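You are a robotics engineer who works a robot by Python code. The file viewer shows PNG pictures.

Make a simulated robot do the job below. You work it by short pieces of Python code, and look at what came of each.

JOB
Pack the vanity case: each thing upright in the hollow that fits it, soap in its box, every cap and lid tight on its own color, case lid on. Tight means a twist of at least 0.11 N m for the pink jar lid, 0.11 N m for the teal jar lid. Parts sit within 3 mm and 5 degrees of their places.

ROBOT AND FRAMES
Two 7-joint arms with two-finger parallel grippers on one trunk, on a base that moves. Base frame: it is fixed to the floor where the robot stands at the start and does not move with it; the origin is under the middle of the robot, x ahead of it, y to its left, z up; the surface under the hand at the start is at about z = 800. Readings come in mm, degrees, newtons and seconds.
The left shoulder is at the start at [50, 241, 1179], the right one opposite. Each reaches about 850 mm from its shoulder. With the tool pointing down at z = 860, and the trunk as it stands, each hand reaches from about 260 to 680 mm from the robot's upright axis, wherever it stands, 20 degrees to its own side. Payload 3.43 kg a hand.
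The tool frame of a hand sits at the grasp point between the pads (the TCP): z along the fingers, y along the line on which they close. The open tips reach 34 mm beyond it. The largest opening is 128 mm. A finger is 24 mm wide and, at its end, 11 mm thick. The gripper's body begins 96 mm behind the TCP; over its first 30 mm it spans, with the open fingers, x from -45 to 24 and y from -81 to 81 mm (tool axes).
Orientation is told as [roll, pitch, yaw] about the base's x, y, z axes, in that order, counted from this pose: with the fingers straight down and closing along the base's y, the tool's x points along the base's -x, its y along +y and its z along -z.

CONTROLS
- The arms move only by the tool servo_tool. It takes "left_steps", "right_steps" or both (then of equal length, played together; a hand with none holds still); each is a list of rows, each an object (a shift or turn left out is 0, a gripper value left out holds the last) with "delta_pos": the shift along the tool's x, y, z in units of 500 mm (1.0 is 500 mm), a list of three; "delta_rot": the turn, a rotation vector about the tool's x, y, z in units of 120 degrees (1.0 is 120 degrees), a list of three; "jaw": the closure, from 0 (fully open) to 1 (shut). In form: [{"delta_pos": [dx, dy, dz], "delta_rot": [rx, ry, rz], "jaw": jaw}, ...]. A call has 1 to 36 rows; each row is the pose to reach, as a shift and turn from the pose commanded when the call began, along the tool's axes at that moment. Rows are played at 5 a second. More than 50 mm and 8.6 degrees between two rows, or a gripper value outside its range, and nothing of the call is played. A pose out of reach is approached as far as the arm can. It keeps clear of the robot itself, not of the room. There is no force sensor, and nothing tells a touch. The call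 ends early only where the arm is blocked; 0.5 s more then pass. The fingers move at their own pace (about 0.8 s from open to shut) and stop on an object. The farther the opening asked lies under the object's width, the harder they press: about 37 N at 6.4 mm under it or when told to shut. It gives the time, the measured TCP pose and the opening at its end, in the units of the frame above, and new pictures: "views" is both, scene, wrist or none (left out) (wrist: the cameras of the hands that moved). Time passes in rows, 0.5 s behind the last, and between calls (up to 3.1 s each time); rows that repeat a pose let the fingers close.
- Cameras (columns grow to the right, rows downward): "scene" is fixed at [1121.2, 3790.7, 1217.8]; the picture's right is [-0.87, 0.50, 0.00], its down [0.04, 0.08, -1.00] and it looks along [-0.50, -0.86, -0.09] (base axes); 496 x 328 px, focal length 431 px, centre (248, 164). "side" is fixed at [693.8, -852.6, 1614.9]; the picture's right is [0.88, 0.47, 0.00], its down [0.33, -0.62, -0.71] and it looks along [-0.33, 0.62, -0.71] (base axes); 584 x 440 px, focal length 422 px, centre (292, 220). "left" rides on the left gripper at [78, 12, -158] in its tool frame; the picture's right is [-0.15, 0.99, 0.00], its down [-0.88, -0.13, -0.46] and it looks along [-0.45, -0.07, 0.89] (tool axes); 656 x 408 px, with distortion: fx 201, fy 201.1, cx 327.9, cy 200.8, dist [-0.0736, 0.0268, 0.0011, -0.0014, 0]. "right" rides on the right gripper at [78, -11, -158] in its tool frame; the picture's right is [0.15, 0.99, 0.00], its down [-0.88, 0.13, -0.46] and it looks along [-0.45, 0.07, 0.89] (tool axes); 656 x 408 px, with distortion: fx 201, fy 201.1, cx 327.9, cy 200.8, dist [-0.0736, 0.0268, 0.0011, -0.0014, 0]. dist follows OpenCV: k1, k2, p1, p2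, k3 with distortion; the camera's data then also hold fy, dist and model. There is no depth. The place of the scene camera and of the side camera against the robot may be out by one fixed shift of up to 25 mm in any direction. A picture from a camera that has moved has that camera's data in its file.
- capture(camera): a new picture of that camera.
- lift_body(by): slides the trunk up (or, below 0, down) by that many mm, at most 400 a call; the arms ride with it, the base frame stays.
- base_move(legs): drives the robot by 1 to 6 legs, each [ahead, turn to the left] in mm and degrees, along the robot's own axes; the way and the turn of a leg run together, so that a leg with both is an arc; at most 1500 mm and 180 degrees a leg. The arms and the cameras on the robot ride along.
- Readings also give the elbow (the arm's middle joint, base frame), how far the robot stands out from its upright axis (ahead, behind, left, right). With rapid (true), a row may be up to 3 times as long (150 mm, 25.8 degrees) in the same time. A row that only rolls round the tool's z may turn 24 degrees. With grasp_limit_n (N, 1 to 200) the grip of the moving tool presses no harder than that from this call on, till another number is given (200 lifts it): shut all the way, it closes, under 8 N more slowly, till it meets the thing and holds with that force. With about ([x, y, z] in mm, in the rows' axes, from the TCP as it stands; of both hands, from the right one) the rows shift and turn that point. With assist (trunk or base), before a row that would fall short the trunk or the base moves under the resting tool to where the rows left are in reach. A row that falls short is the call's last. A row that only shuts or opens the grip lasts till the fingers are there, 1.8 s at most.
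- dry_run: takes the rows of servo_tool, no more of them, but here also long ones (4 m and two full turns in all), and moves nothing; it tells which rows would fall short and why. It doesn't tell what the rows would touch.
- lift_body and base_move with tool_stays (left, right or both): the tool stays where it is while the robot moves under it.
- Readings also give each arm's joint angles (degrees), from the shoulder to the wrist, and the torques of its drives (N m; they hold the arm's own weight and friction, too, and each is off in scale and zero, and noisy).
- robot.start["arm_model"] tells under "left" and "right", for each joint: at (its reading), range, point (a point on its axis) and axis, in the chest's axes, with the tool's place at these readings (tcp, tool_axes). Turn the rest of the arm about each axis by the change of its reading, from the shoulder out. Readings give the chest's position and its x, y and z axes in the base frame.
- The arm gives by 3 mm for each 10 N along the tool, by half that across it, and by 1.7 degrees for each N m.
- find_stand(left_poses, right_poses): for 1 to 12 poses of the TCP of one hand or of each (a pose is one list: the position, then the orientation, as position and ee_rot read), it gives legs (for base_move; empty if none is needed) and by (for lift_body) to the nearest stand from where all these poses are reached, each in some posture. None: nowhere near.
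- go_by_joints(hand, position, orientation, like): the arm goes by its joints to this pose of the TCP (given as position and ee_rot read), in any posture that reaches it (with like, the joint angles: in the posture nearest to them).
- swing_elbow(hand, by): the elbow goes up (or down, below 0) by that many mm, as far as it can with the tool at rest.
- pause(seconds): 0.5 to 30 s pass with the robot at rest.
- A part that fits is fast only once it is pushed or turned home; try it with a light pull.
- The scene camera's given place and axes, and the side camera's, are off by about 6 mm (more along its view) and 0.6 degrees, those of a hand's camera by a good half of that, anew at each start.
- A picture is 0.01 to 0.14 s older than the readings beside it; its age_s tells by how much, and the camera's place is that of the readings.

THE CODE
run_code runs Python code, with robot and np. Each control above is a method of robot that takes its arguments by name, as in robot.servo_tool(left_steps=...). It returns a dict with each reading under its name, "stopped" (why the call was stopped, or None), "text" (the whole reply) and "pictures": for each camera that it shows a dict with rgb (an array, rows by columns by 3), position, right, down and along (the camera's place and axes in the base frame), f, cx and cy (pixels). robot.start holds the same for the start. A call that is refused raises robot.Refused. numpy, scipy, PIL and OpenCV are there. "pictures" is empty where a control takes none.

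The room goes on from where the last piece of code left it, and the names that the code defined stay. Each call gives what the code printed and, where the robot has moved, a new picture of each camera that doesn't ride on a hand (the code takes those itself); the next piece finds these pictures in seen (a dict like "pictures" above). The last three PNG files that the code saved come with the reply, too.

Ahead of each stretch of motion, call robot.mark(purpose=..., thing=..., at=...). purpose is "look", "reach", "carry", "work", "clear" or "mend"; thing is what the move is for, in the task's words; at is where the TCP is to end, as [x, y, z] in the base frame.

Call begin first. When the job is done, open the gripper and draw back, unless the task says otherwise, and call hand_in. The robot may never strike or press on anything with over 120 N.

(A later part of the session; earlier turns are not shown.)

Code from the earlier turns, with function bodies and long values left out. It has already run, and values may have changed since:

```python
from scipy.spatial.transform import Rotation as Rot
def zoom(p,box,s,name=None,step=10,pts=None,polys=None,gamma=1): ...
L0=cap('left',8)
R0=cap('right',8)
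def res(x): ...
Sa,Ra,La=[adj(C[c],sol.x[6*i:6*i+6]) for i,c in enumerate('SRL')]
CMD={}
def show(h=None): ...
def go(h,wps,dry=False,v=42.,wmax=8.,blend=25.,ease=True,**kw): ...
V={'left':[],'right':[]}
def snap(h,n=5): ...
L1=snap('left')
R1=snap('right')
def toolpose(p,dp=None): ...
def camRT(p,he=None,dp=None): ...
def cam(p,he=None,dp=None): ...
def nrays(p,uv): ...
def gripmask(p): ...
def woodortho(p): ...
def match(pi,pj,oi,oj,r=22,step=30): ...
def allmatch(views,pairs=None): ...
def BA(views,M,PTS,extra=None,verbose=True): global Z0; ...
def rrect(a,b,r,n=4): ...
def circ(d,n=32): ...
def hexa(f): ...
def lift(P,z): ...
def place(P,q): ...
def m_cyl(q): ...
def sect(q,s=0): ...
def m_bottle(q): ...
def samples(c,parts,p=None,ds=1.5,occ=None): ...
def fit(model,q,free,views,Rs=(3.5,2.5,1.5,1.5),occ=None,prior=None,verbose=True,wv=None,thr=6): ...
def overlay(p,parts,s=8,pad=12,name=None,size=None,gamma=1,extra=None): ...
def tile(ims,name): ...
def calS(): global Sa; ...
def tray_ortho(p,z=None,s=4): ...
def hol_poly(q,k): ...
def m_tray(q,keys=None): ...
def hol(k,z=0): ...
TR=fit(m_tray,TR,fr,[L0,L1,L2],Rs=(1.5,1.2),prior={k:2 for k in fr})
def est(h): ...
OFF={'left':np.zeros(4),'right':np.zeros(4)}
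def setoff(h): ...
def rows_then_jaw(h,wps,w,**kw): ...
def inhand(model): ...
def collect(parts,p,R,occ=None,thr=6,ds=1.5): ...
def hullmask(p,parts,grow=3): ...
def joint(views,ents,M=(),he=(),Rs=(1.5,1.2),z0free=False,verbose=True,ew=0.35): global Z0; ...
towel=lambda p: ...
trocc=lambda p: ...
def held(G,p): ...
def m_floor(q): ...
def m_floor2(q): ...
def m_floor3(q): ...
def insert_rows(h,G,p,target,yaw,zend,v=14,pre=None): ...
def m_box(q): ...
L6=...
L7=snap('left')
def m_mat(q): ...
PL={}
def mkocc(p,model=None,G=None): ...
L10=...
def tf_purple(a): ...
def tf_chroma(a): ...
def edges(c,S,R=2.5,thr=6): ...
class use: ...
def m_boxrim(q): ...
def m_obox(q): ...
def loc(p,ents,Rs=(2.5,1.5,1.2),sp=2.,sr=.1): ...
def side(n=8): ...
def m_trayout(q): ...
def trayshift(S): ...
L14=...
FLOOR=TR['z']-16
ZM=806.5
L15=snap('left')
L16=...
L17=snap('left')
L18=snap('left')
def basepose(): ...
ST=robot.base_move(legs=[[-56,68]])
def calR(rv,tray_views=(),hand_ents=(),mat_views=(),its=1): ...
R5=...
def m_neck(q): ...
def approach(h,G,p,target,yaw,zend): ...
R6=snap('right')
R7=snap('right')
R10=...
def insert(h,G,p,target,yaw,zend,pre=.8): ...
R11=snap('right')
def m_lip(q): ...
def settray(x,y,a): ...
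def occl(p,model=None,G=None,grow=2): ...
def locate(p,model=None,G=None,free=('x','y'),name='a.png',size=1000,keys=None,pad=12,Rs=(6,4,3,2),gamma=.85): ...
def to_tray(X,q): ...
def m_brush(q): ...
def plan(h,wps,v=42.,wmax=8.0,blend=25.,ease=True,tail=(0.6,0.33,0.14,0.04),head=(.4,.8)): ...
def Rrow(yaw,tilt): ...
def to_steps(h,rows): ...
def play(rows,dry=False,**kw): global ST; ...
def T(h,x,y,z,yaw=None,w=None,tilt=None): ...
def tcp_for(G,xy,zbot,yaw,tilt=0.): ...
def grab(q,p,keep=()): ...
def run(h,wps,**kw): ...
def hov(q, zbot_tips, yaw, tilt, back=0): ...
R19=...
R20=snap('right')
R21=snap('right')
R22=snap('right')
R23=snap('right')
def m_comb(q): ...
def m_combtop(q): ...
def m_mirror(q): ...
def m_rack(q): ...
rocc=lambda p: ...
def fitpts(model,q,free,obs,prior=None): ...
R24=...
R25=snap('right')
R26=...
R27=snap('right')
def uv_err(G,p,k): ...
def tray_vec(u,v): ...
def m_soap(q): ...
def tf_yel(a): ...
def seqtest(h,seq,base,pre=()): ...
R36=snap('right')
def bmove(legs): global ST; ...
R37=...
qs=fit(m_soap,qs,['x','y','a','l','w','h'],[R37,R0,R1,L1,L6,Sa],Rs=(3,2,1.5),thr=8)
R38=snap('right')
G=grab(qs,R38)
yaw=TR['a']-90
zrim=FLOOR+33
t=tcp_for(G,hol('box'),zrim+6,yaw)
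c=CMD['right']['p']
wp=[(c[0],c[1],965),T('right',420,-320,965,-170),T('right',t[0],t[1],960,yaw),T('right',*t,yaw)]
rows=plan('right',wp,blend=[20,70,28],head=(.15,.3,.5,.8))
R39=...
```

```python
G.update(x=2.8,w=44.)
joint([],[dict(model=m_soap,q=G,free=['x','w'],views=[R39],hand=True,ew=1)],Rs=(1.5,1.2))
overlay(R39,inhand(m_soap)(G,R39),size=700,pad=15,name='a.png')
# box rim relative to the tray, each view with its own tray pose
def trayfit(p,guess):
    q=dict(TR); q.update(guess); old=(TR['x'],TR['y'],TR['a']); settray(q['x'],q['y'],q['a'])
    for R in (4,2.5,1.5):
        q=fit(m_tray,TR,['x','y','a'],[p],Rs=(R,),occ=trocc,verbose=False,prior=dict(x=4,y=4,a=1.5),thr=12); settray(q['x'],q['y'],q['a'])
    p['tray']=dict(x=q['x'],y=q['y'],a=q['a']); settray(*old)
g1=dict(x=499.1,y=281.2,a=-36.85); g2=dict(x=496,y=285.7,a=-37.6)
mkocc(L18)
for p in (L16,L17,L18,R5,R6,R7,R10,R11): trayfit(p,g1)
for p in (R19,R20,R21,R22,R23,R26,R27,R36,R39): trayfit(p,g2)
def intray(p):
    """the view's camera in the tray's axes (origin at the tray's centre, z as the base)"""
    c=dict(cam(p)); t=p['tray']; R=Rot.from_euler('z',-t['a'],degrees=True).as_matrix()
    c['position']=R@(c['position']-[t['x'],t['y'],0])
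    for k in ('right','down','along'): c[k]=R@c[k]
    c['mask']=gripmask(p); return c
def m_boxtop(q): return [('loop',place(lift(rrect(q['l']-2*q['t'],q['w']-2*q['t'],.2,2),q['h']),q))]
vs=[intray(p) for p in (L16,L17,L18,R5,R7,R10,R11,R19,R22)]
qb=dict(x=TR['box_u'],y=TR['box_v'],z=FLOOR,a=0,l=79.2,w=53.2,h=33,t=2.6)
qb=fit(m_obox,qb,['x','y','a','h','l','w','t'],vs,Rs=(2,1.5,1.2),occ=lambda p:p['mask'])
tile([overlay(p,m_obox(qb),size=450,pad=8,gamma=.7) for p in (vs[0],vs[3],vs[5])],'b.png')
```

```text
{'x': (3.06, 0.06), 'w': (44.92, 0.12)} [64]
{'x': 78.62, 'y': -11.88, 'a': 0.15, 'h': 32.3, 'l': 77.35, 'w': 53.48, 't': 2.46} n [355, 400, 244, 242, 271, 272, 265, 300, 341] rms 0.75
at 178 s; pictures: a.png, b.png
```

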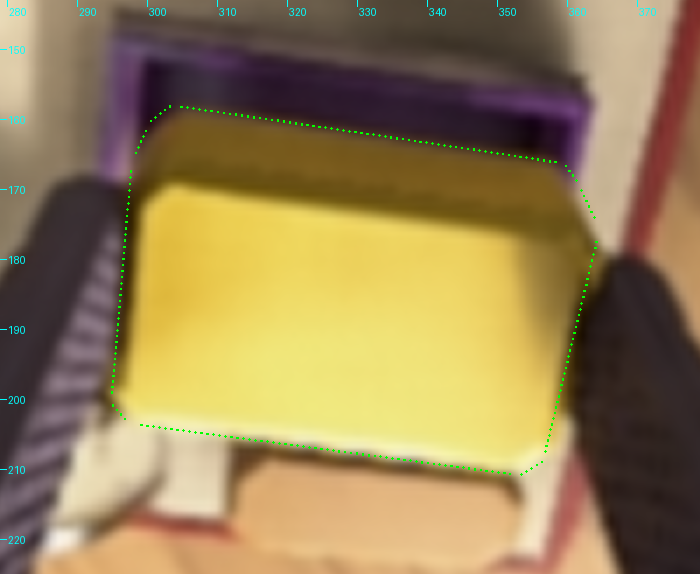

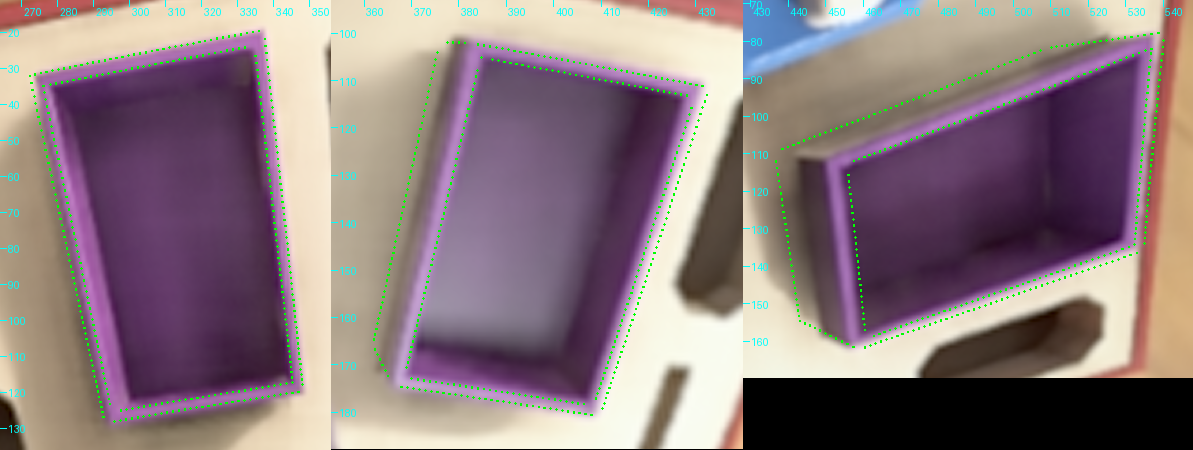

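```python
qb=dict(x=TR['box_u'],y=TR['box_v'],z=TR['z'],a=0,l=79.2,w=53.2,h=15.5,t=2.6)
qb=fit(m_obox,qb,['x','y','a','h','l','w','t'],vs,Rs=(2,1.2,1.2),occ=lambda p:p['mask'])
tile([overlay(p,m_obox(qb),size=450,pad=8,gamma=.7) for p in (vs[0],vs[3],vs[5])],'b.png')
def tw(u,v,z=0): return place(np.array([[u,v,0.]]),dict(TR,z=z))[0]
print(tw(qb['x'],qb['y'],qb['z']+qb['h']),held(G,R39))
```

```text
{'x': 78.78, 'y': -12.43, 'a': 0.17, 'h': 12.85, 'l': 78.83, 'w': 52.76, 't': 2.61} n [398, 463, 232, 270, 330, 306, 357, 302, 351] rms 0.6
[550.81045933 227.73243725 837.64724837] [551.71670246 224.5213049  847.48733397]
at 178 s; pictures: b.png
```

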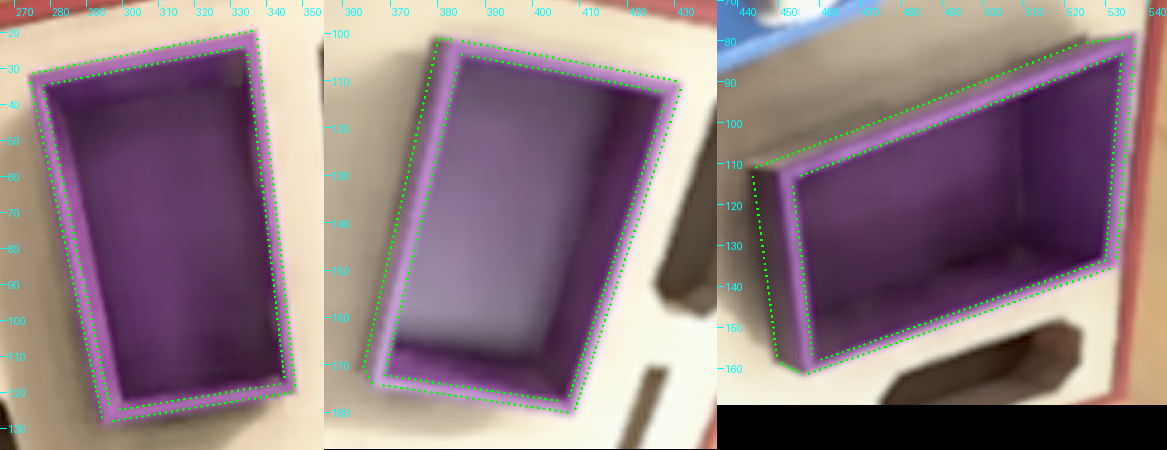

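```python
BOXR=dict(qb); ZM=808.
PL['box'][1].update(x=tw(qb['x'],qb['y'])[0],y=tw(qb['x'],qb['y'])[1],h=29,a=TR['a'])
def boxc(): return tw(BOXR['x'],BOXR['y'],837.7)
def err(G,p,t): return Rot.from_euler('z',-TR['a'],degrees=True).apply(np.asarray(t)-held(G,p)).round(2)
b=held(G,R39); tgt=b[:2]+(boxc()[:2]-b[:2])*0.8
approach('right',G,R39,tgt,TR['a']+180,837.7+1.5)
R40=snap('right'); locate(R40,m_soap,G,free=(),keys=['box'],pad=20,size=800); print(err(G,R40,boxc()))
```

```text
correction [-0.74  2.58 -8.29] yaw 0.26
right pos [553.4, 231.1, 894.0] rot [0.1, -0.2, -127.1] w 67.6 | cmd [551.7 231.8 892.1] -127.2 
   q [81.5, -1.2, -79.6, 36.0, -103.5, 89.5, 11.8] tau [17.63, -1.46, 3.89, 1.39, 0.09, -0.03, 0.02]
t 178.4 stopped None base [-9.7, -10.4, 28.2] chest [-7.7, -10.6, 1179.3]
tray 495.79 286.51 -37.33
loc dp [ 0.04  0.03 -0.69 -0.03  0.   -0.01] sd [0.19 0.15 0.27] n 241 mad 0.08
est [552.62 231.51 893.13] [ 1.000e-01 -2.600e-01 -1.271e+02] off [ 0.92 -0.29  0.98  0.06]
held bottom [550.78 228.76 839.71]
[ 0.03  0.15 -2.01]
at 178 s; pictures: scene, side, a.png
```

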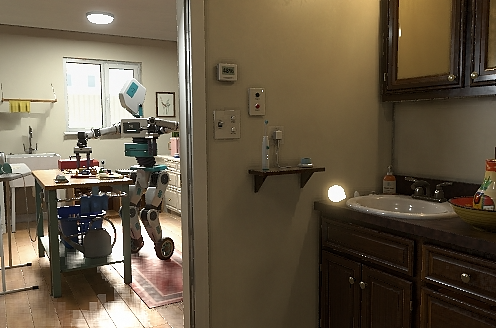

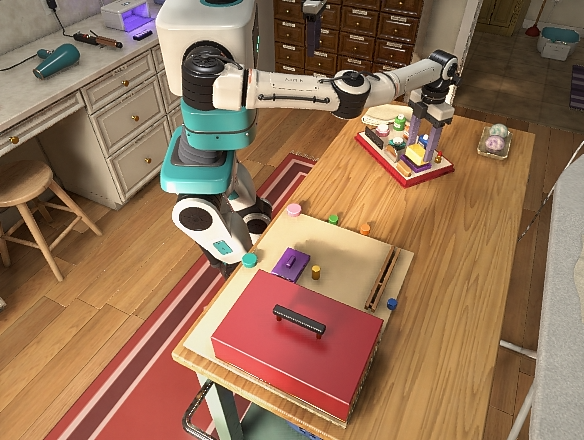

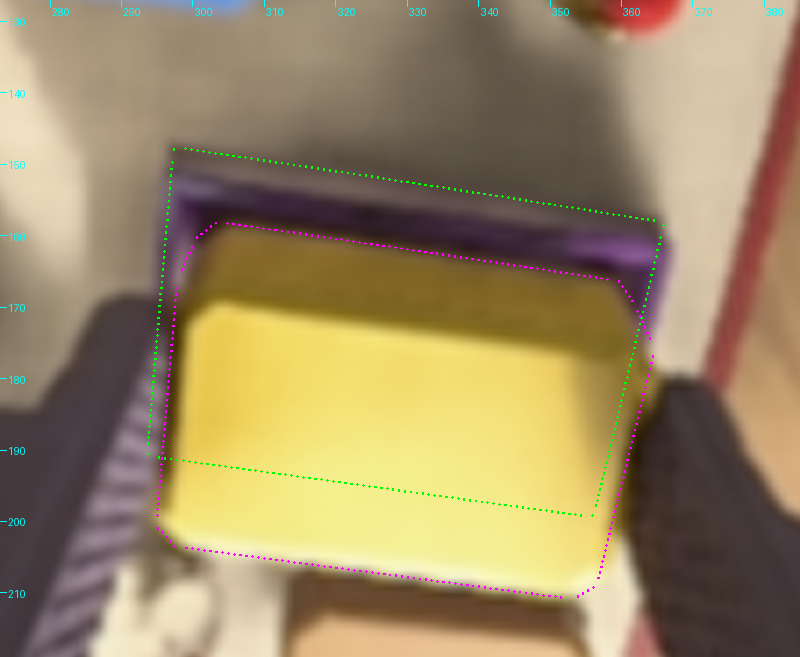

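```python
b=held(G,R40); insert('right',G,R40,b[:2],None,b[2]-20.2,pre=.5)
R41=snap('right'); locate(R41,m_soap,G,free=(),keys=['box'],pad=20,size=800); print(err(G,R41,boxc()))
def m_blid(q):
    k=np.vstack([lift(rrect(q['kl'],q['kw'],1,2),q['h']),lift(rrect(q['kl'],q['kw'],1,2),q['H']-1),lift(rrect(q['kl']-2,q['kw']-2,.5,2),q['H'])])
    return [('hull',place(np.vstack([lift(rrect(q['l'],q['w'],.3,2),0),lift(rrect(q['l'],q['w'],.3,2),q['h'])]),q))]+([('hull2',place(k,q))] if q.get('knob') else [])
def m_knob(q): return [('hull',m_blid(dict(q,knob=1))[1][1])]
ql=dict(x=399,y=-287,z=ZM,a=90,l=86,w=60,h=13,kl=28,kw=10,H=25)
ql=fit(m_blid,ql,['x','y','a','l','w','h'],[L6,L7,L10,L14,L15,R24,R25,R37],Rs=(3,2,1.5))
ql=fit(m_knob,ql,['kl','kw','H'],[L6,L7,L10,L14,L15,R24,R25,R37],Rs=(3,2,1.5),thr=4)
tile([overlay(p,m_blid(ql),size=480,pad=8,gamma=.7,extra=m_knob(ql)) for p in (L7,L15,R25)],'b.png')
```

```text
correction [  0.    0.  -20.2] yaw 0
right pos [551.1, 229.8, 871.9] rot [0.2, -0.2, -127.1] w 67.6 | cmd [551.7 231.8 871.9] -127.2 
   q [79.6, -1.4, -80.3, 35.5, -104.1, 87.5, 11.6] tau [17.57, -1.82, 3.74, 1.73, 0.03, -0.05, 0.07]
t 180.3 stopped None base [-9.7, -10.4, 28.2] chest [-7.8, -10.6, 1179.3]
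tray 494.93 285.94 -37.31
loc dp [ 0.04 -0.    0.19 -0.03  0.02  0.01] sd [0.17 0.12 0.25] n 264 mad 0.09
est [550.25 230.35 872.13] [   0.14   -0.22 -127.1 ] off [-1.45 -1.45  0.19  0.06]
held bottom [548.46 227.61 818.71]
[ 0.85  1.52 18.99]
{'x': 398.16, 'y': -287.69, 'a': 90.53, 'l': 85.73, 'w': 60.7, 'h': 14.64} n [102, 127, 166, 200, 218, 143, 172, 188] rms 0.75
{'kl': 28.78, 'kw': 9.84, 'H': 27.6} n [38, 48, 58, 54, 69, 37, 44, 54] rms 0.71
at 180 s; pictures: scene, side, a.png, b.png
```

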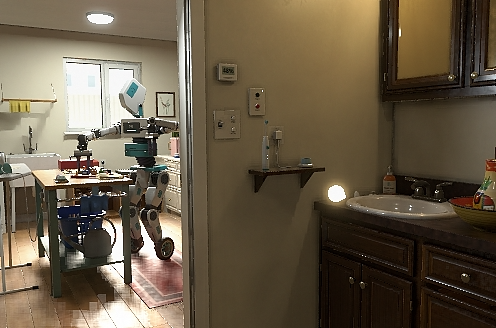

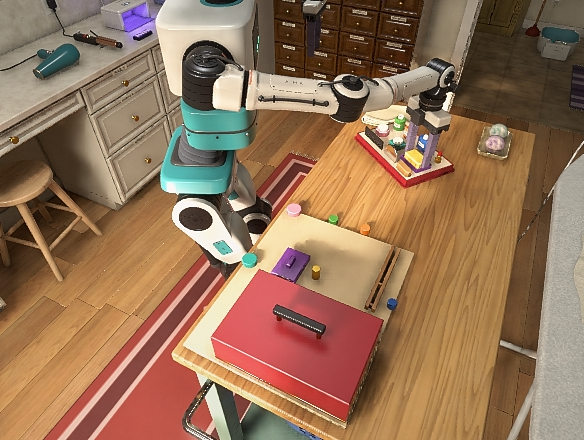

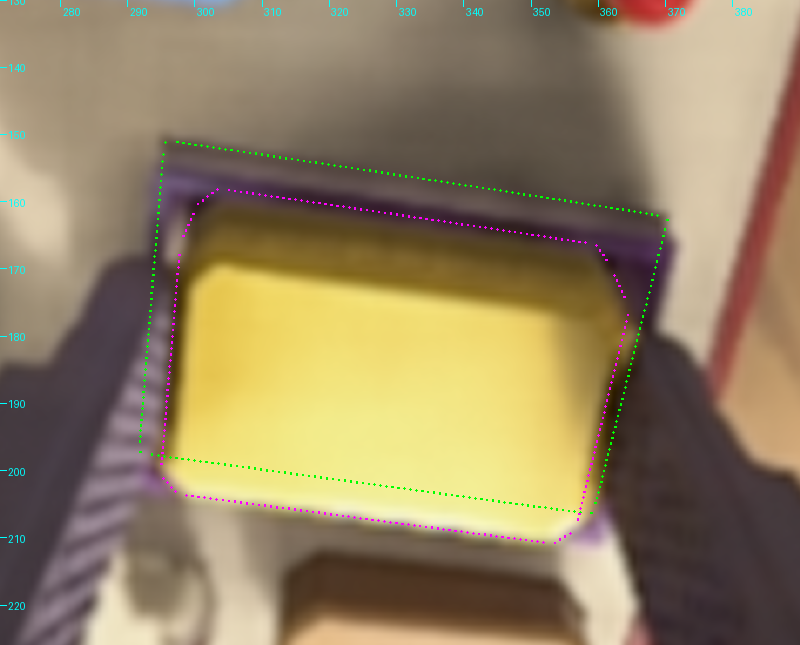

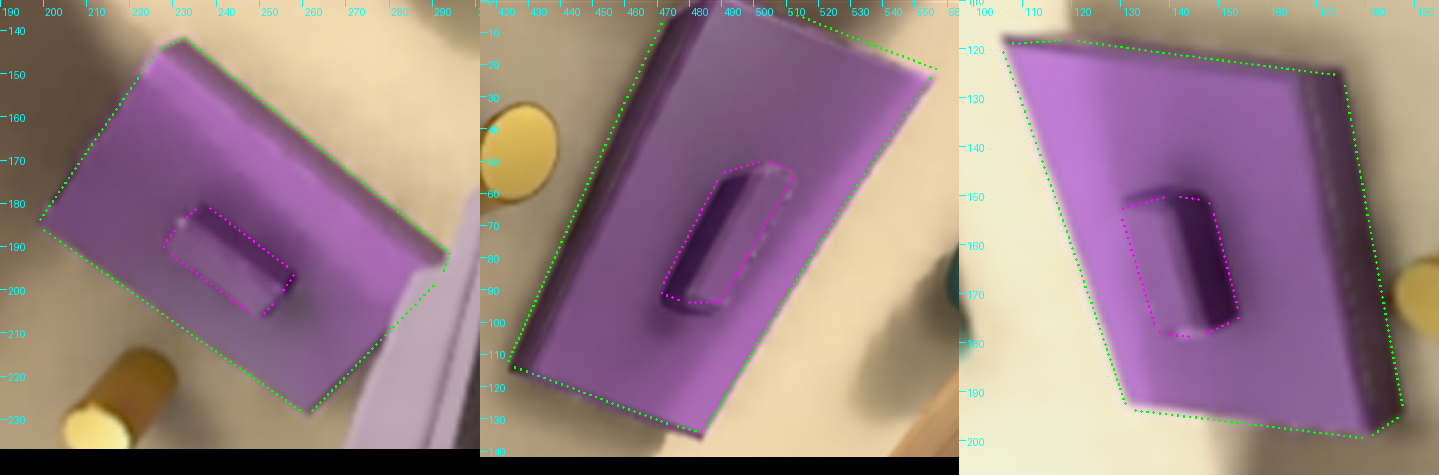

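```python
c=CMD['right']; p=c['p']+tray_vec(.3,.6)
robot.mark(purpose='clear',thing='soap',at=[p[0],p[1],930])
play({'right':np.array([np.r_[p,c['yaw'],0],np.r_[p,c['yaw'],76]])})
R42=snap('right'); zoom(cam(R42),(270,130,400,230),7,'a.png',gamma=.8)
OFF['right']=np.array([-0.3,-0.5,0.8,0.1])
robot.mark(purpose='reach',thing='soap box lid',at=[398.2,-287.7,857.5])
wp=[(p[0],p[1],935,None,76),T('right',ql['x'],ql['y'],930,-89.5,34),T('right',ql['x'],ql['y'],885,-89.5,30)]
if run('right',wp,blend=[25,30]):
    R43=snap('right'); setoff('right')
    q2=fit(m_blid,ql,['x','y','a','l','w'],[R43],Rs=(3,2,1.5)); overlay(R43,m_blid(q2),size=800,pad=15,name='b.png',extra=m_knob(q2),gamma=.8)
```

```text
19 rows: every row is in reach
right pos [397.2, -288.8, 884.6] rot [0.1, 0.2, -89.9] w 30.7 | cmd [ 398.5 -287.2  884.2] -89.6 
   q [65.8, 111.9, -86.1, 134.9, -97.1, 70.4, -37.3] tau [1.39, 3.51, 4.95, 0.54, 0.01, 0.01, 0.08]
t 185.3 stopped None base [-9.8, -10.4, 28.2] chest [-7.7, -9.5, 1182.3]
est [ 397.26 -288.27  884.68] [  0.13   0.12 -89.87] off [-1.19 -1.08  0.48 -0.27]
{'x': 397.55, 'y': -286.83, 'a': 90.47, 'l': 86.63, 'w': 60.87} n [94] rms 0.35
at 185 s; pictures: scene, side, a.png, b.png
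```

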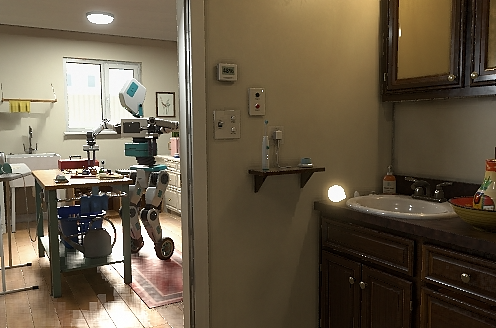

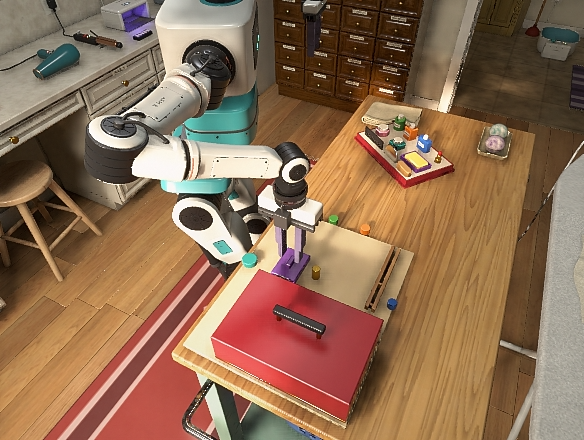

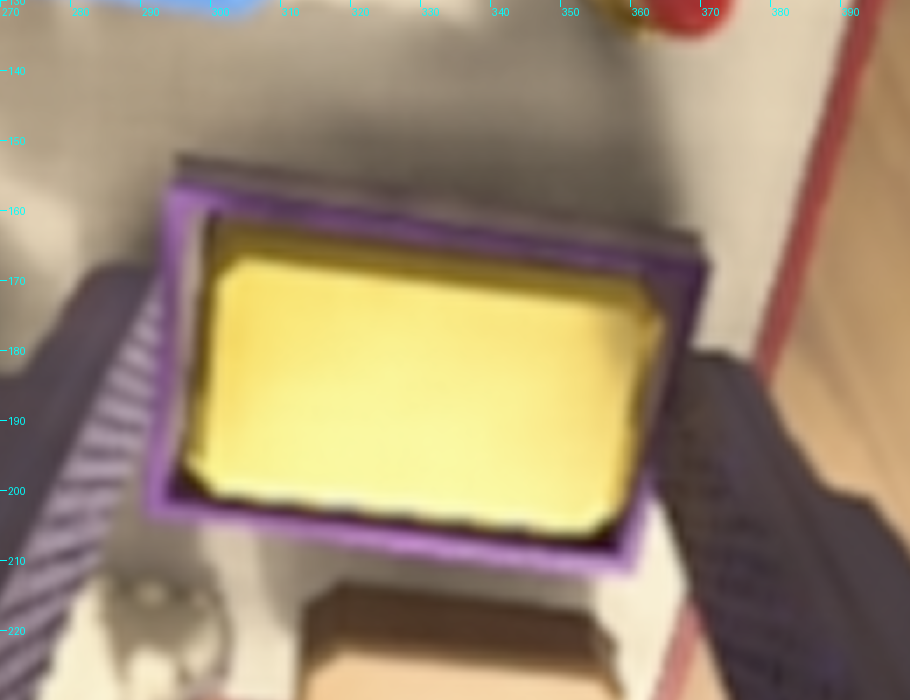

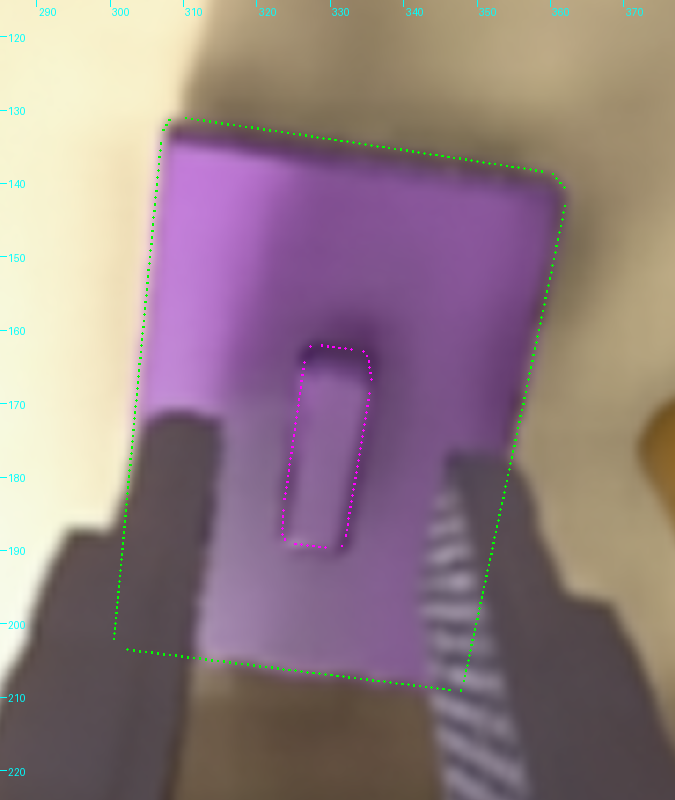

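```python
q=q2; OFF['right']=np.array([-0.7,-0.8,0.6,-0.2])
play({'right':rows_then_jaw('right',[T('right',q['x'],q['y']-.3,875,q['a']-180,27),T('right',q['x'],q['y']-.3,858,q['a']-180,24)],0,v=18)},grasp_limit_n=25)
show('right'); R44=snap('right'); setoff('right')
G=grab(q,R44); G.update(y=0.1,a=180,rx=0,ry=0)
joint([],[dict(model=m_blid,q=G,free=['x','y','a'],views=[R44],hand=True,ew=1)],Rs=(3,2,1.5)); print(G)
overlay(R44,inhand(m_blid)(G,R44),size=700,pad=15,name='b.png',gamma=.8)
if 8<ST['right_gripper_width']<12:
    settray(495.5,285.9,-37.3)
    OFF['right']=np.array([0,-1,0.6,0.]); yaw=TR['a']+.15; t=tcp_for(G,boxc(),837.7+6,yaw); c=CMD['right']['p']
    robot.mark(purpose='carry',thing='soap box lid to the box',at=[t[0],t[1],877])
    wp=[(c[0],c[1],945),T('right',t[0],t[1],945,yaw),T('right',*t,yaw)]
    if run('right',wp,blend=[35,25]):
        R45=snap('right'); G1=dict(G)
        locate(R45,m_blid,G1,free=('x','y','a'),keys=['box','brush','lip'],pad=25,size=1100); print(err(G,R45,boxc()),err(G1,R45,boxc()))
```

```text
right pos [397.6, -287.4, 858.4] rot [0.2, 0.0, -89.5] w 11.1 | cmd [ 398.2 -286.3  857.4] -89.3 
   q [63.2, 109.5, -89.7, 133.5, -101.4, 65.8, -35.9] tau [1.44, 4.62, 4.76, 0.67, 0.01, -0.03, 0.03]
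t 187.6 stopped None base [-9.8, -10.4, 28.2] chest [-7.6, -9.5, 1182.3]
est [ 397.17 -287.32  859.15] [ 1.100e-01  2.000e-02 -8.946e+01] off [-1.08 -0.99  1.75 -0.13]
{'x': (-0.17, 0.09), 'y': (0.09, 0.12), 'a': (180.1, 0.24)} [65]
{'x': np.float64(-0.17087675406028333), 'y': np.float64(0.08561572402436092), 'z': np.float64(-51.15007324395174), 'a': np.float64(180.0999242401544), 'l': np.float64(86.6323921805655), 'w': np.float64(60.87140402924699), 'h': np.float64(14.643764722103592), 'kl': np.float64(28.78393955994826), 'kw': np.float64(9.840563213851343), 'H': np.float64(27.60252125860323), 'ry': 0, 'rx': 0}
20 rows: every row is in reach
right pos [552.1, 228.3, 894.0] rot [0.1, 0.0, -37.3] w 11.1 | cmd [550.7 229.1 894.3] -37.2 
   q [81.0, 0.5, -79.7, 39.2, -103.6, 89.3, -76.6] tau [17.32, -0.7, 4.24, 0.94, 0.12, 0.03, -0.01]
t 191.9 stopped None base [-9.8, -10.4, 28.2] chest [-7.6, -9.5, 1182.2]
{'x': (-0.25, 0.09), 'y': (-0.31, 0.14), 'a': (179.9, 0.3)} [65]
tray 495.59 286.62 -37.47
loc dp [ 0.02 -0.01 -0.05 -0.01 -0.02  0.  ] sd [0.35 0.27 0.2 ] n 235 mad 0.08
est [551.63 227.83 893.12] [  0.08  -0.04 -37.26] off [ 0.91 -1.27 -1.13 -0.11]
held bottom [551.32 227.77 841.97]
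[-1.32 -0.01 -4.27] [-1.25  0.38 -4.27]
at 192 s; pictures: scene, side, b.png, a.png
```

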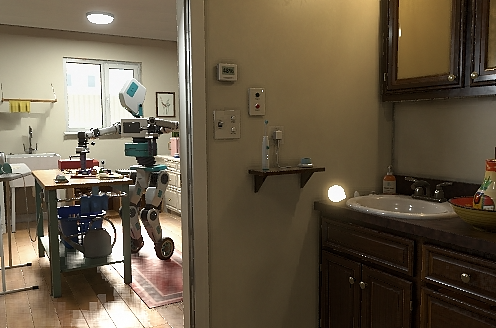

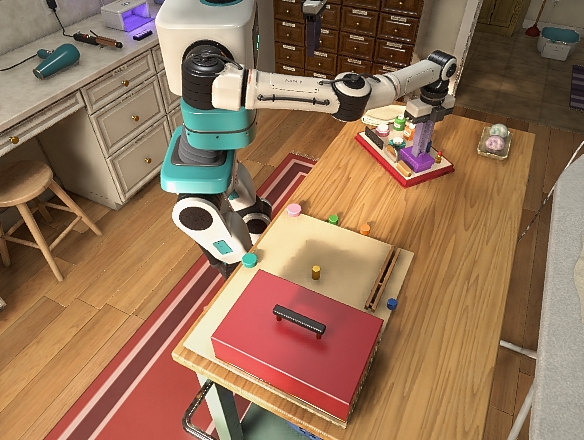

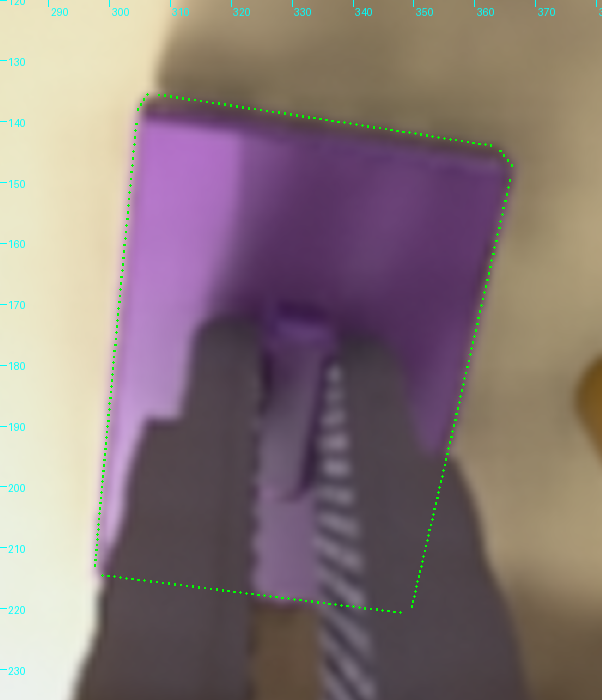

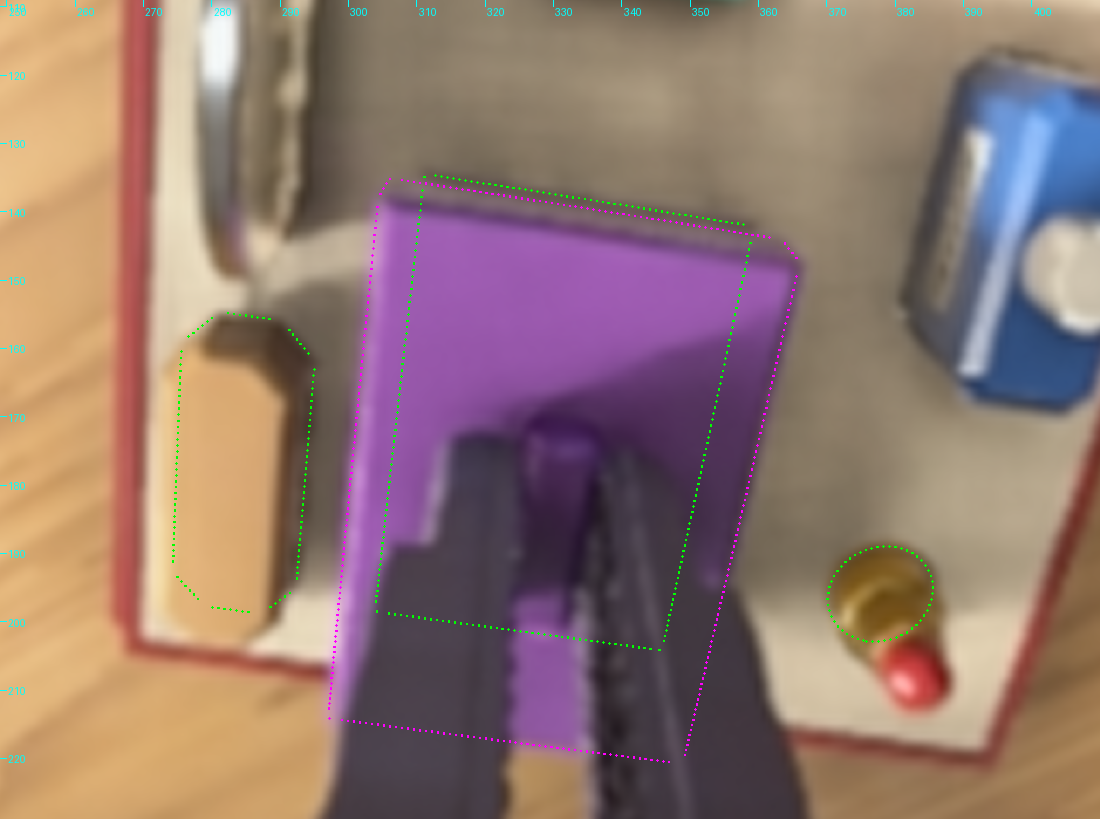

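```python
occl(R42); trayfit(R42,dict(x=495.3,y=286,a=-37.3)); v42=intray(R42)
qb2=fit(m_box,dict(BOXR),['x','y','a'],[v42],Rs=(1.5,1.2),occ=lambda p:p['mask'])
overlay(v42,m_obox(qb2),size=700,pad=10,name='b.png',gamma=.7)
BOXR.update(x=(BOXR['x']+qb2['x'])/2,y=(BOXR['y']+qb2['y'])/2)
G.update(x=-.2,y=-.1,a=180); print(err(G,R45,boxc()))
b=held(G,R45); tgt=b[:2]+(boxc()[:2]-b[:2])*0.7
def lower(h,G,p,target,yaw,zend,n=5):
    wp=insert_rows(h,G,p,target,yaw,zend,pre=.5); z0,z1=wp[0][2],wp[1][2]
    play({h:np.array([[wp[0][0],wp[0][1],z0+(z1-z0)*f,wp[0][3],CMD[h]['w']] for f in np.linspace(0,1,n)])}); show(h)
lower('right',G,R45,tgt,TR['a']+180+.1,837.7-3.5)
R46=snap('right'); locate(R46,m_blid,G,free=(),keys=['box','brush','lip'],pad=25,size=800); print(err(G,R46,boxc()))
```

```text
{'x': 78.27, 'y': -12.38, 'a': 0.3} n [100] rms 0.35
[-1.55  0.2  -4.27]
correction [-0.78  0.77 -7.77] yaw -0.11
right pos [551.3, 230.1, 887.1] rot [0.0, 0.0, -37.3] w 11.1 | cmd [549.9 229.9 886.5] -37.3 
   q [80.6, -0.3, -79.9, 37.6, -103.7, 88.6, -77.3] tau [17.58, -0.59, 3.84, 1.35, -0.02, 0.05, 0.06]
t 193.4 stopped None base [-9.8, -10.5, 28.2] chest [-7.6, -9.5, 1182.2]
tray 495.53 286.91 -37.41
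loc dp [-0.03 -0.02 -0.09 -0.03 -0.04 -0.01] sd [0.35 0.26 0.19] n 252 mad 0.08
est [551.35 229.72 886.84] [  0.05  -0.07 -37.31] off [ 1.41 -0.16  0.36 -0.05]
held bottom [551.22 229.76 835.69]
[-0.43 -0.84  2.01]
at 193 s; pictures: scene, side, b.png, a.png
```

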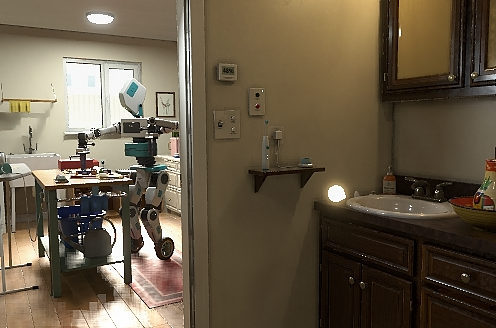

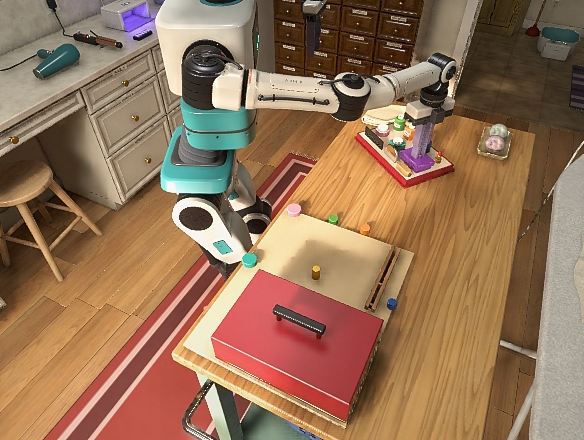

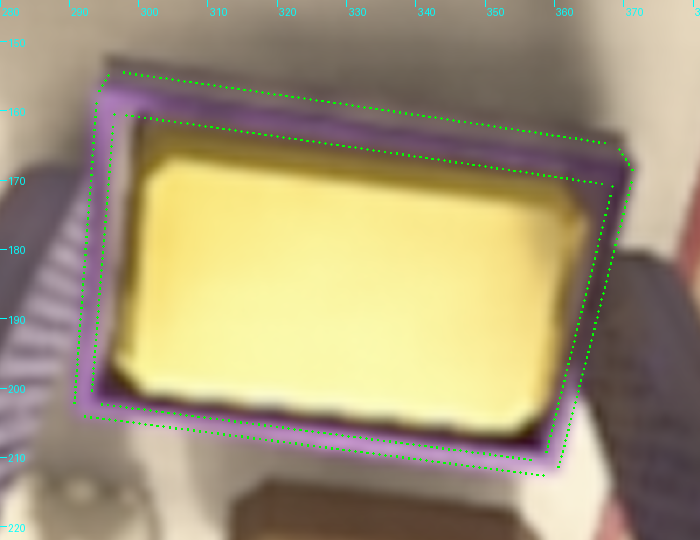

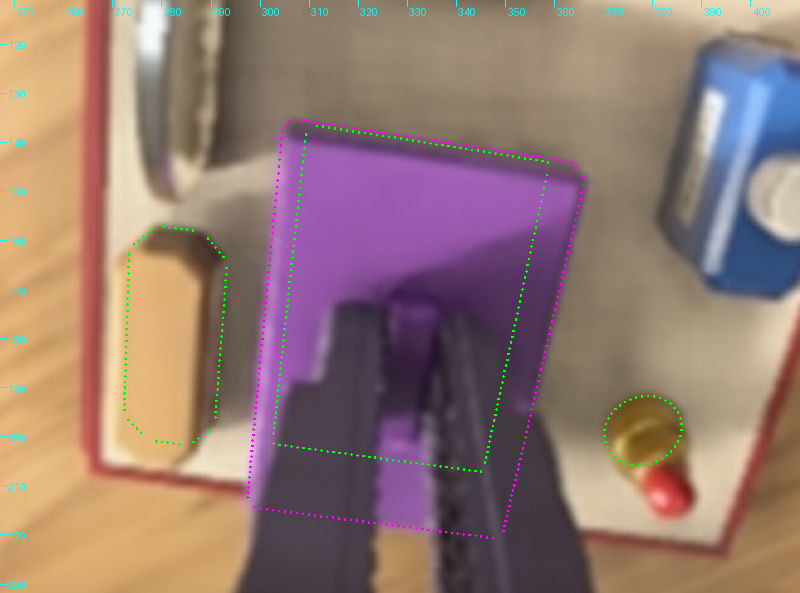

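```python
import inspect
print(G)
show('right')
```

```text
{'x': -0.2, 'y': -0.1, 'z': np.float64(-51.15007324395174), 'a': 180, 'l': np.float64(86.6323921805655), 'w': np.float64(60.87140402924699), 'h': np.float64(14.643764722103592), 'kl': np.float64(28.78393955994826), 'kw': np.float64(9.840563213851343), 'H': np.float64(27.60252125860323), 'ry': 0, 'rx': 0}
right pos [551.3, 230.1, 887.1] rot [0.0, 0.0, -37.3] w 11.1 | cmd [549.9 229.9 886.5] -37.3 
   q [80.6, -0.3, -79.9, 37.6, -103.7, 88.6, -77.3] tau [17.58, -0.59, 3.84, 1.35, -0.02, 0.05, 0.06]
t 193.4 stopped None base [-9.8, -10.5, 28.2] chest [-7.6, -9.5, 1182.2]
at 193 s; pictures: none, as the robot has not moved
```

```python
p=V['right'][-1]
overlay(p,inhand(m_blid)(G,p),size=1100,pad=40,name='a.png',gamma=.85)
print(boxc(), held(G,p), err(G,p,boxc()))
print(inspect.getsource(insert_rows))
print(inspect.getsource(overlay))
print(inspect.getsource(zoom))
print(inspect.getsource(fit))
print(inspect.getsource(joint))
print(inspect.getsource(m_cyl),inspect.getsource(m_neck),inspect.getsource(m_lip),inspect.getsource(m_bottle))
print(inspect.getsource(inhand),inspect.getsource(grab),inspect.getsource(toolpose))
```

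```text
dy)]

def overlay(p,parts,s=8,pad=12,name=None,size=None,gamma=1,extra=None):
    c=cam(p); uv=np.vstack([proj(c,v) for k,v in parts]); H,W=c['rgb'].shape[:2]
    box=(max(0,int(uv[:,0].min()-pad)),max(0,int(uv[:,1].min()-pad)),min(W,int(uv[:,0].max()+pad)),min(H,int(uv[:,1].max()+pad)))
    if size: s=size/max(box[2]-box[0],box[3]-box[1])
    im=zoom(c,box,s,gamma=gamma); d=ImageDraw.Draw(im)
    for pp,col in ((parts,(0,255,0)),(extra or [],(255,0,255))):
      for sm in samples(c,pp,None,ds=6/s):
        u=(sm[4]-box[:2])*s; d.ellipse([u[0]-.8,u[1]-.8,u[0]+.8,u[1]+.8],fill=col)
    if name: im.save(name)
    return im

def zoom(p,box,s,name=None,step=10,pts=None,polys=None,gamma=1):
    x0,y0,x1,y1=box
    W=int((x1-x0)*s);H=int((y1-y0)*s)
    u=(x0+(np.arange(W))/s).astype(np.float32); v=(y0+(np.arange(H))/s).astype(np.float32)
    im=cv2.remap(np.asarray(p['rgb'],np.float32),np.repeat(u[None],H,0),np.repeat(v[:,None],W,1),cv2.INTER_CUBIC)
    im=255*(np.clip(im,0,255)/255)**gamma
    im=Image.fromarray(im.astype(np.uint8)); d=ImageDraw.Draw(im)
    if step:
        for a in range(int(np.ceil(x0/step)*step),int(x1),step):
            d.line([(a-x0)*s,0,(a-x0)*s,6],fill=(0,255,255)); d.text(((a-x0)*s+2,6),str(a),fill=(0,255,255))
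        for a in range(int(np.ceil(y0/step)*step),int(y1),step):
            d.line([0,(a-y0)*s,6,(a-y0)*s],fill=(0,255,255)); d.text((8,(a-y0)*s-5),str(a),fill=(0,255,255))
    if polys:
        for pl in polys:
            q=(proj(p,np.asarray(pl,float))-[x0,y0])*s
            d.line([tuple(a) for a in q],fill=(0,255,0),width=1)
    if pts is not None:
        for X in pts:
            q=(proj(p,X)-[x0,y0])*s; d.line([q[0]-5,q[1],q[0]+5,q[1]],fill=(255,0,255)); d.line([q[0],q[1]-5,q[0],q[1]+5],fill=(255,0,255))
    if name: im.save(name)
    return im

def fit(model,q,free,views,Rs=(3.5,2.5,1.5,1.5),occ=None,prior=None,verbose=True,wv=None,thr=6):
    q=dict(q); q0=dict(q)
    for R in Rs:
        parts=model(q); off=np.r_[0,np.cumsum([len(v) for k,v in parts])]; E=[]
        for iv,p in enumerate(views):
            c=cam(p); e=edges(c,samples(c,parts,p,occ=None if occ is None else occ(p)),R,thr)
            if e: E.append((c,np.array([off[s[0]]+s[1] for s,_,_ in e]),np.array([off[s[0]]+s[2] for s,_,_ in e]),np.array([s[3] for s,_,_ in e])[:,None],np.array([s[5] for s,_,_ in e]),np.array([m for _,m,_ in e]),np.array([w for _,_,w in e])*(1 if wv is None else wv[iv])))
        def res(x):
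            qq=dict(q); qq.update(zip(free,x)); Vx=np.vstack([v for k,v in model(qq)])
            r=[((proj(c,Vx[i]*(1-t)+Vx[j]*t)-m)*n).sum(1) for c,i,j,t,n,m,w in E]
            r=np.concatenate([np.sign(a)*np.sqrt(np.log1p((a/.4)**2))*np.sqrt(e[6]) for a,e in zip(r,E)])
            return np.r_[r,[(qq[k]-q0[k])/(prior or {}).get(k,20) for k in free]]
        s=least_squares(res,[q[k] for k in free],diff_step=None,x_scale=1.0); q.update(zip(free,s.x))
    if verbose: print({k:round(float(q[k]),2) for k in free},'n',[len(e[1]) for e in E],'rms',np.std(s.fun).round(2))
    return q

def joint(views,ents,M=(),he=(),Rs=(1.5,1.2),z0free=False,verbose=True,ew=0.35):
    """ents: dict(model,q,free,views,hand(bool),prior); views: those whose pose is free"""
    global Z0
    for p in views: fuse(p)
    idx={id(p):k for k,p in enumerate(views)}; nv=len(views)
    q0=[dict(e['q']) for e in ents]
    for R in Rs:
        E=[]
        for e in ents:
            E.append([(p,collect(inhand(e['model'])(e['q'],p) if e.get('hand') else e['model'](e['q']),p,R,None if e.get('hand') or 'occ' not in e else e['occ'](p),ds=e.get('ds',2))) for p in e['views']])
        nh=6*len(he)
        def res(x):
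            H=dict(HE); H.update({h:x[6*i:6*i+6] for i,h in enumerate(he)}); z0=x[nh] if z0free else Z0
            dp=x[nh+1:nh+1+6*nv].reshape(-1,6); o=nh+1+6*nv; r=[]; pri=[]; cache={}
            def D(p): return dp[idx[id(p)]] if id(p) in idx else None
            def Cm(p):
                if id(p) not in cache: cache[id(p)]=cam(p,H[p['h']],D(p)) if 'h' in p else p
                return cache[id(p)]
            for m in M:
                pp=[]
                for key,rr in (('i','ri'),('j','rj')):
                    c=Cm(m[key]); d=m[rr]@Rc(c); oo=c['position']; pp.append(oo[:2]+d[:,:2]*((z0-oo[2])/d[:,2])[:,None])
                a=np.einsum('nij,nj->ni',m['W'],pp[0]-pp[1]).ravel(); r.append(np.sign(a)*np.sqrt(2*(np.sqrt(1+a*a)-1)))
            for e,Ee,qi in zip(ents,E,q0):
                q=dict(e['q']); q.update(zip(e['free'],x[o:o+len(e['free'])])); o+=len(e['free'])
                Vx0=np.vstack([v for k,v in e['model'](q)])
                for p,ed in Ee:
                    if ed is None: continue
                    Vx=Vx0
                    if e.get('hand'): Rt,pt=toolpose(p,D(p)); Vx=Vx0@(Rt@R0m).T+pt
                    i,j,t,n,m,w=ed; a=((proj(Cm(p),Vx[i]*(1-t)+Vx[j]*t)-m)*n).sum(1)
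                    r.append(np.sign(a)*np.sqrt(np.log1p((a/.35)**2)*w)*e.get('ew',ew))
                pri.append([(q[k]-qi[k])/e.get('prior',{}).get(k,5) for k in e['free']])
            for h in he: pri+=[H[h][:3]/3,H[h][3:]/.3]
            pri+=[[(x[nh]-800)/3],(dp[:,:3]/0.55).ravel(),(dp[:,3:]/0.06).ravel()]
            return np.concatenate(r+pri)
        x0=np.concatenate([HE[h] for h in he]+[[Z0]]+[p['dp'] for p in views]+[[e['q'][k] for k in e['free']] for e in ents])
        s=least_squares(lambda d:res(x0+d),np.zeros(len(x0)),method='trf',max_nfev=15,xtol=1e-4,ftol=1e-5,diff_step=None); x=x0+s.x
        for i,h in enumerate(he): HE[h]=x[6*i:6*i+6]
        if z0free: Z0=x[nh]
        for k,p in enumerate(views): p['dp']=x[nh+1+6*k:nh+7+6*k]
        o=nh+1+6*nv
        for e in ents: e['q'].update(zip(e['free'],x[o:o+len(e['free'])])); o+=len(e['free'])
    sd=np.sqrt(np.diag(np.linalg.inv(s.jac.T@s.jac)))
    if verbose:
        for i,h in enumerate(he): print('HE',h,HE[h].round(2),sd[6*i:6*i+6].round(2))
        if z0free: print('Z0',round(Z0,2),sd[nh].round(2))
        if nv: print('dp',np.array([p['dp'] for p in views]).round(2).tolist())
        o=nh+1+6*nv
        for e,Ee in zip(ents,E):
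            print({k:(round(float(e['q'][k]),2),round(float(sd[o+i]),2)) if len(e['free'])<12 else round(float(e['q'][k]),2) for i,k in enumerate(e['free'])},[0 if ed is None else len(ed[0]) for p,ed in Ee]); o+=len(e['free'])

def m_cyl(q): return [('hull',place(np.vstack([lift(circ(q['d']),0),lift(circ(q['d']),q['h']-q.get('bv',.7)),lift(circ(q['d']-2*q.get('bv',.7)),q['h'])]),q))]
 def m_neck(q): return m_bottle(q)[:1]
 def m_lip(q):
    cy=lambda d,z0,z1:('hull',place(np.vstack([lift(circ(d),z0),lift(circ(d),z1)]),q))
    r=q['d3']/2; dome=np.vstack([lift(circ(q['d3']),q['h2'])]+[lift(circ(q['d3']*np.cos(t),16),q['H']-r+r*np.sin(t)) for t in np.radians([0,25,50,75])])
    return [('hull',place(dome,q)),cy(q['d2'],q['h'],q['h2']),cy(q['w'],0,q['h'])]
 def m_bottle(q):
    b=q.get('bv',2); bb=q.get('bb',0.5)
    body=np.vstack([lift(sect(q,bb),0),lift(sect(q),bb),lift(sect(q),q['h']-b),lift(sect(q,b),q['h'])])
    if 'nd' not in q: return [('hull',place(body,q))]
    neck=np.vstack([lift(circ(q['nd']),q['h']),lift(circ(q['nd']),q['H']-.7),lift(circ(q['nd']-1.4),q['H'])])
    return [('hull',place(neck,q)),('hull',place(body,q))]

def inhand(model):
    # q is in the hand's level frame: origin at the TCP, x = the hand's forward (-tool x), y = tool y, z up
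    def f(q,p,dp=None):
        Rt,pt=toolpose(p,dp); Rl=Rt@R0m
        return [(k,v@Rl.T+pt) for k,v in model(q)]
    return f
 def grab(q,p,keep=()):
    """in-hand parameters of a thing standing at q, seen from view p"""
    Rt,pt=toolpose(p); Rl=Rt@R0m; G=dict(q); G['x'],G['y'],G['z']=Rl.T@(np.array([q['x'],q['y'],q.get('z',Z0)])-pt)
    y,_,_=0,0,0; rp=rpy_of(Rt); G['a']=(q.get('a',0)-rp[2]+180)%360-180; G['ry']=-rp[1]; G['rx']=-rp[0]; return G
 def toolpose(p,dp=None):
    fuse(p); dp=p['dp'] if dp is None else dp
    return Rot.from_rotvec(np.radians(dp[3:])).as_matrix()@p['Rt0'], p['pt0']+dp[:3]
at 193 s; pictures: a.png
```

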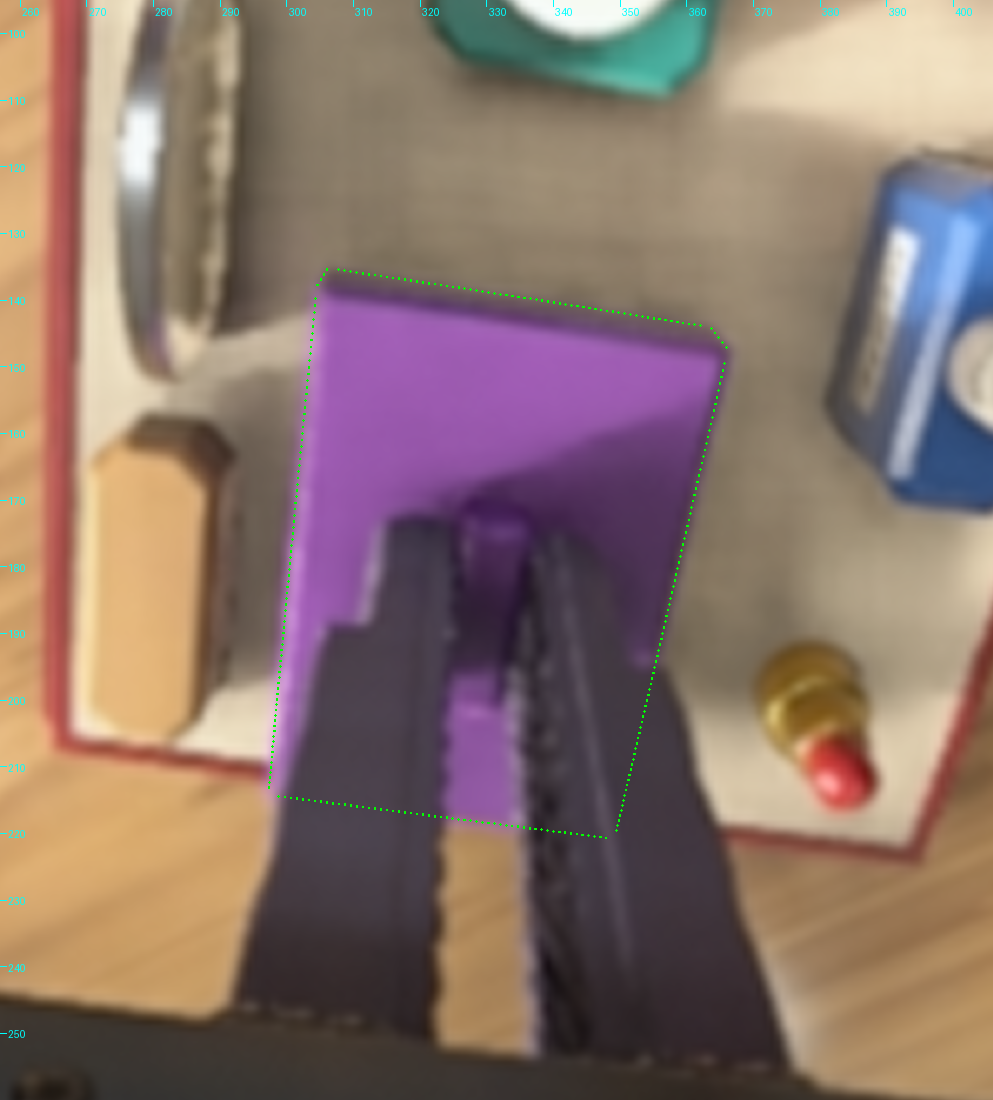

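```python
print(boxc(), held(G,p), err(G,p,boxc()))
print(TR)
print(PL.keys() if hasattr(PL,'keys') else PL)
```

```text
[550.36687456 229.35162619 837.7       ] [551.21501745 229.7568981  835.68506468] [-0.43 -0.84  2.01]
{'x': np.float64(495.53243572714956), 'y': np.float64(286.9115232142195), 'a': np.float64(-37.41334949649331), 'z': 824.8, 'L': np.float64(261.75086737102373), 'W': np.float64(166.21465313653485), 'cu': np.float64(0.2031344398815287), 'cv': np.float64(0.5684795863376756), 'round_u': np.float64(-99.40785534679249), 'round_v': np.float64(54.92044762805427), 'round_l': 36, 'round_w': np.float64(36.41058451578426), 'round_r': 0, 'orange_u': np.float64(-39.183892220139384), 'orange_v': np.float64(54.451054293452884), 'orange_l': np.float64(31.673528477230246), 'orange_w': np.float64(30.90152584097688), 'orange_r': 1.5, 'blue_u': np.float64(28.95543523367762), 'blue_v': np.float64(54.30794250227696), 'blue_l': np.float64(46.74625559387773), 'blue_w': np.float64(22.774627260111288), 'blue_r': np.float64(4.294794331809689), 'lip_u': np.float64(100.75453551877727), 'lip_v': np.float64(54.02942605438516), 'lip_l': 20, 'lip_w': np.float64(19.846024387887375), 'lip_r': 0, 'hex_u': np.float64(-97.33058689796532), 'hex_v': np.float64(-11.378668454213203), 'hex_l': 41.5, 'hex_w': np.float64(41.140839407641806), 'hex_r': 0, 'teal_u': np.float64(-17.15621168721643), 'teal_v': np.float64(-11.551818800303458), 'teal_l': np.float64(41.94475475506854), 'teal_w': np.float64(41.924101758060374), 'teal_r': np.float64(5.343216987142812), 'box_u': np.float64(78.36584777986896), 'box_v': np.float64(-11.661910299921198), 'box_l': np.float64(80.33956230381006), 'box_w': np.float64(54.778065465450844), 'box_r': 0.5, 'comb_u': np.float64(-71.33492844613508), 'comb_v': np.float64(-63.60788463207588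), 'comb_l': np.float64(101.04330622532214), 'comb_w': np.float64(6.093080764695469), 'comb_r': 0.5, 'mirror_u': np.float64(22.566779187070008), 'mirror_v': np.float64(-63.59093638636425), 'mirror_l': np.float64(58.59387889834564), 'mirror_w': np.float64(6.655512654590617), 'mirror_r': 0.5, 'brush_u': np.float64(94.02823371829255), 'brush_v': np.float64(-65.54897756515622), 'brush_l': np.float64(56.3390701391008), 'brush_w': np.float64(22.957122719344778), 'brush_r': np.float64(6.216028309865213)}
dict_keys(['orange', 'green', 'box', 'teal', 'blue', 'pink', 'lip', 'brush', 'mirror', 'comb'])
at 193 s; pictures: none, as the robot has not moved
```

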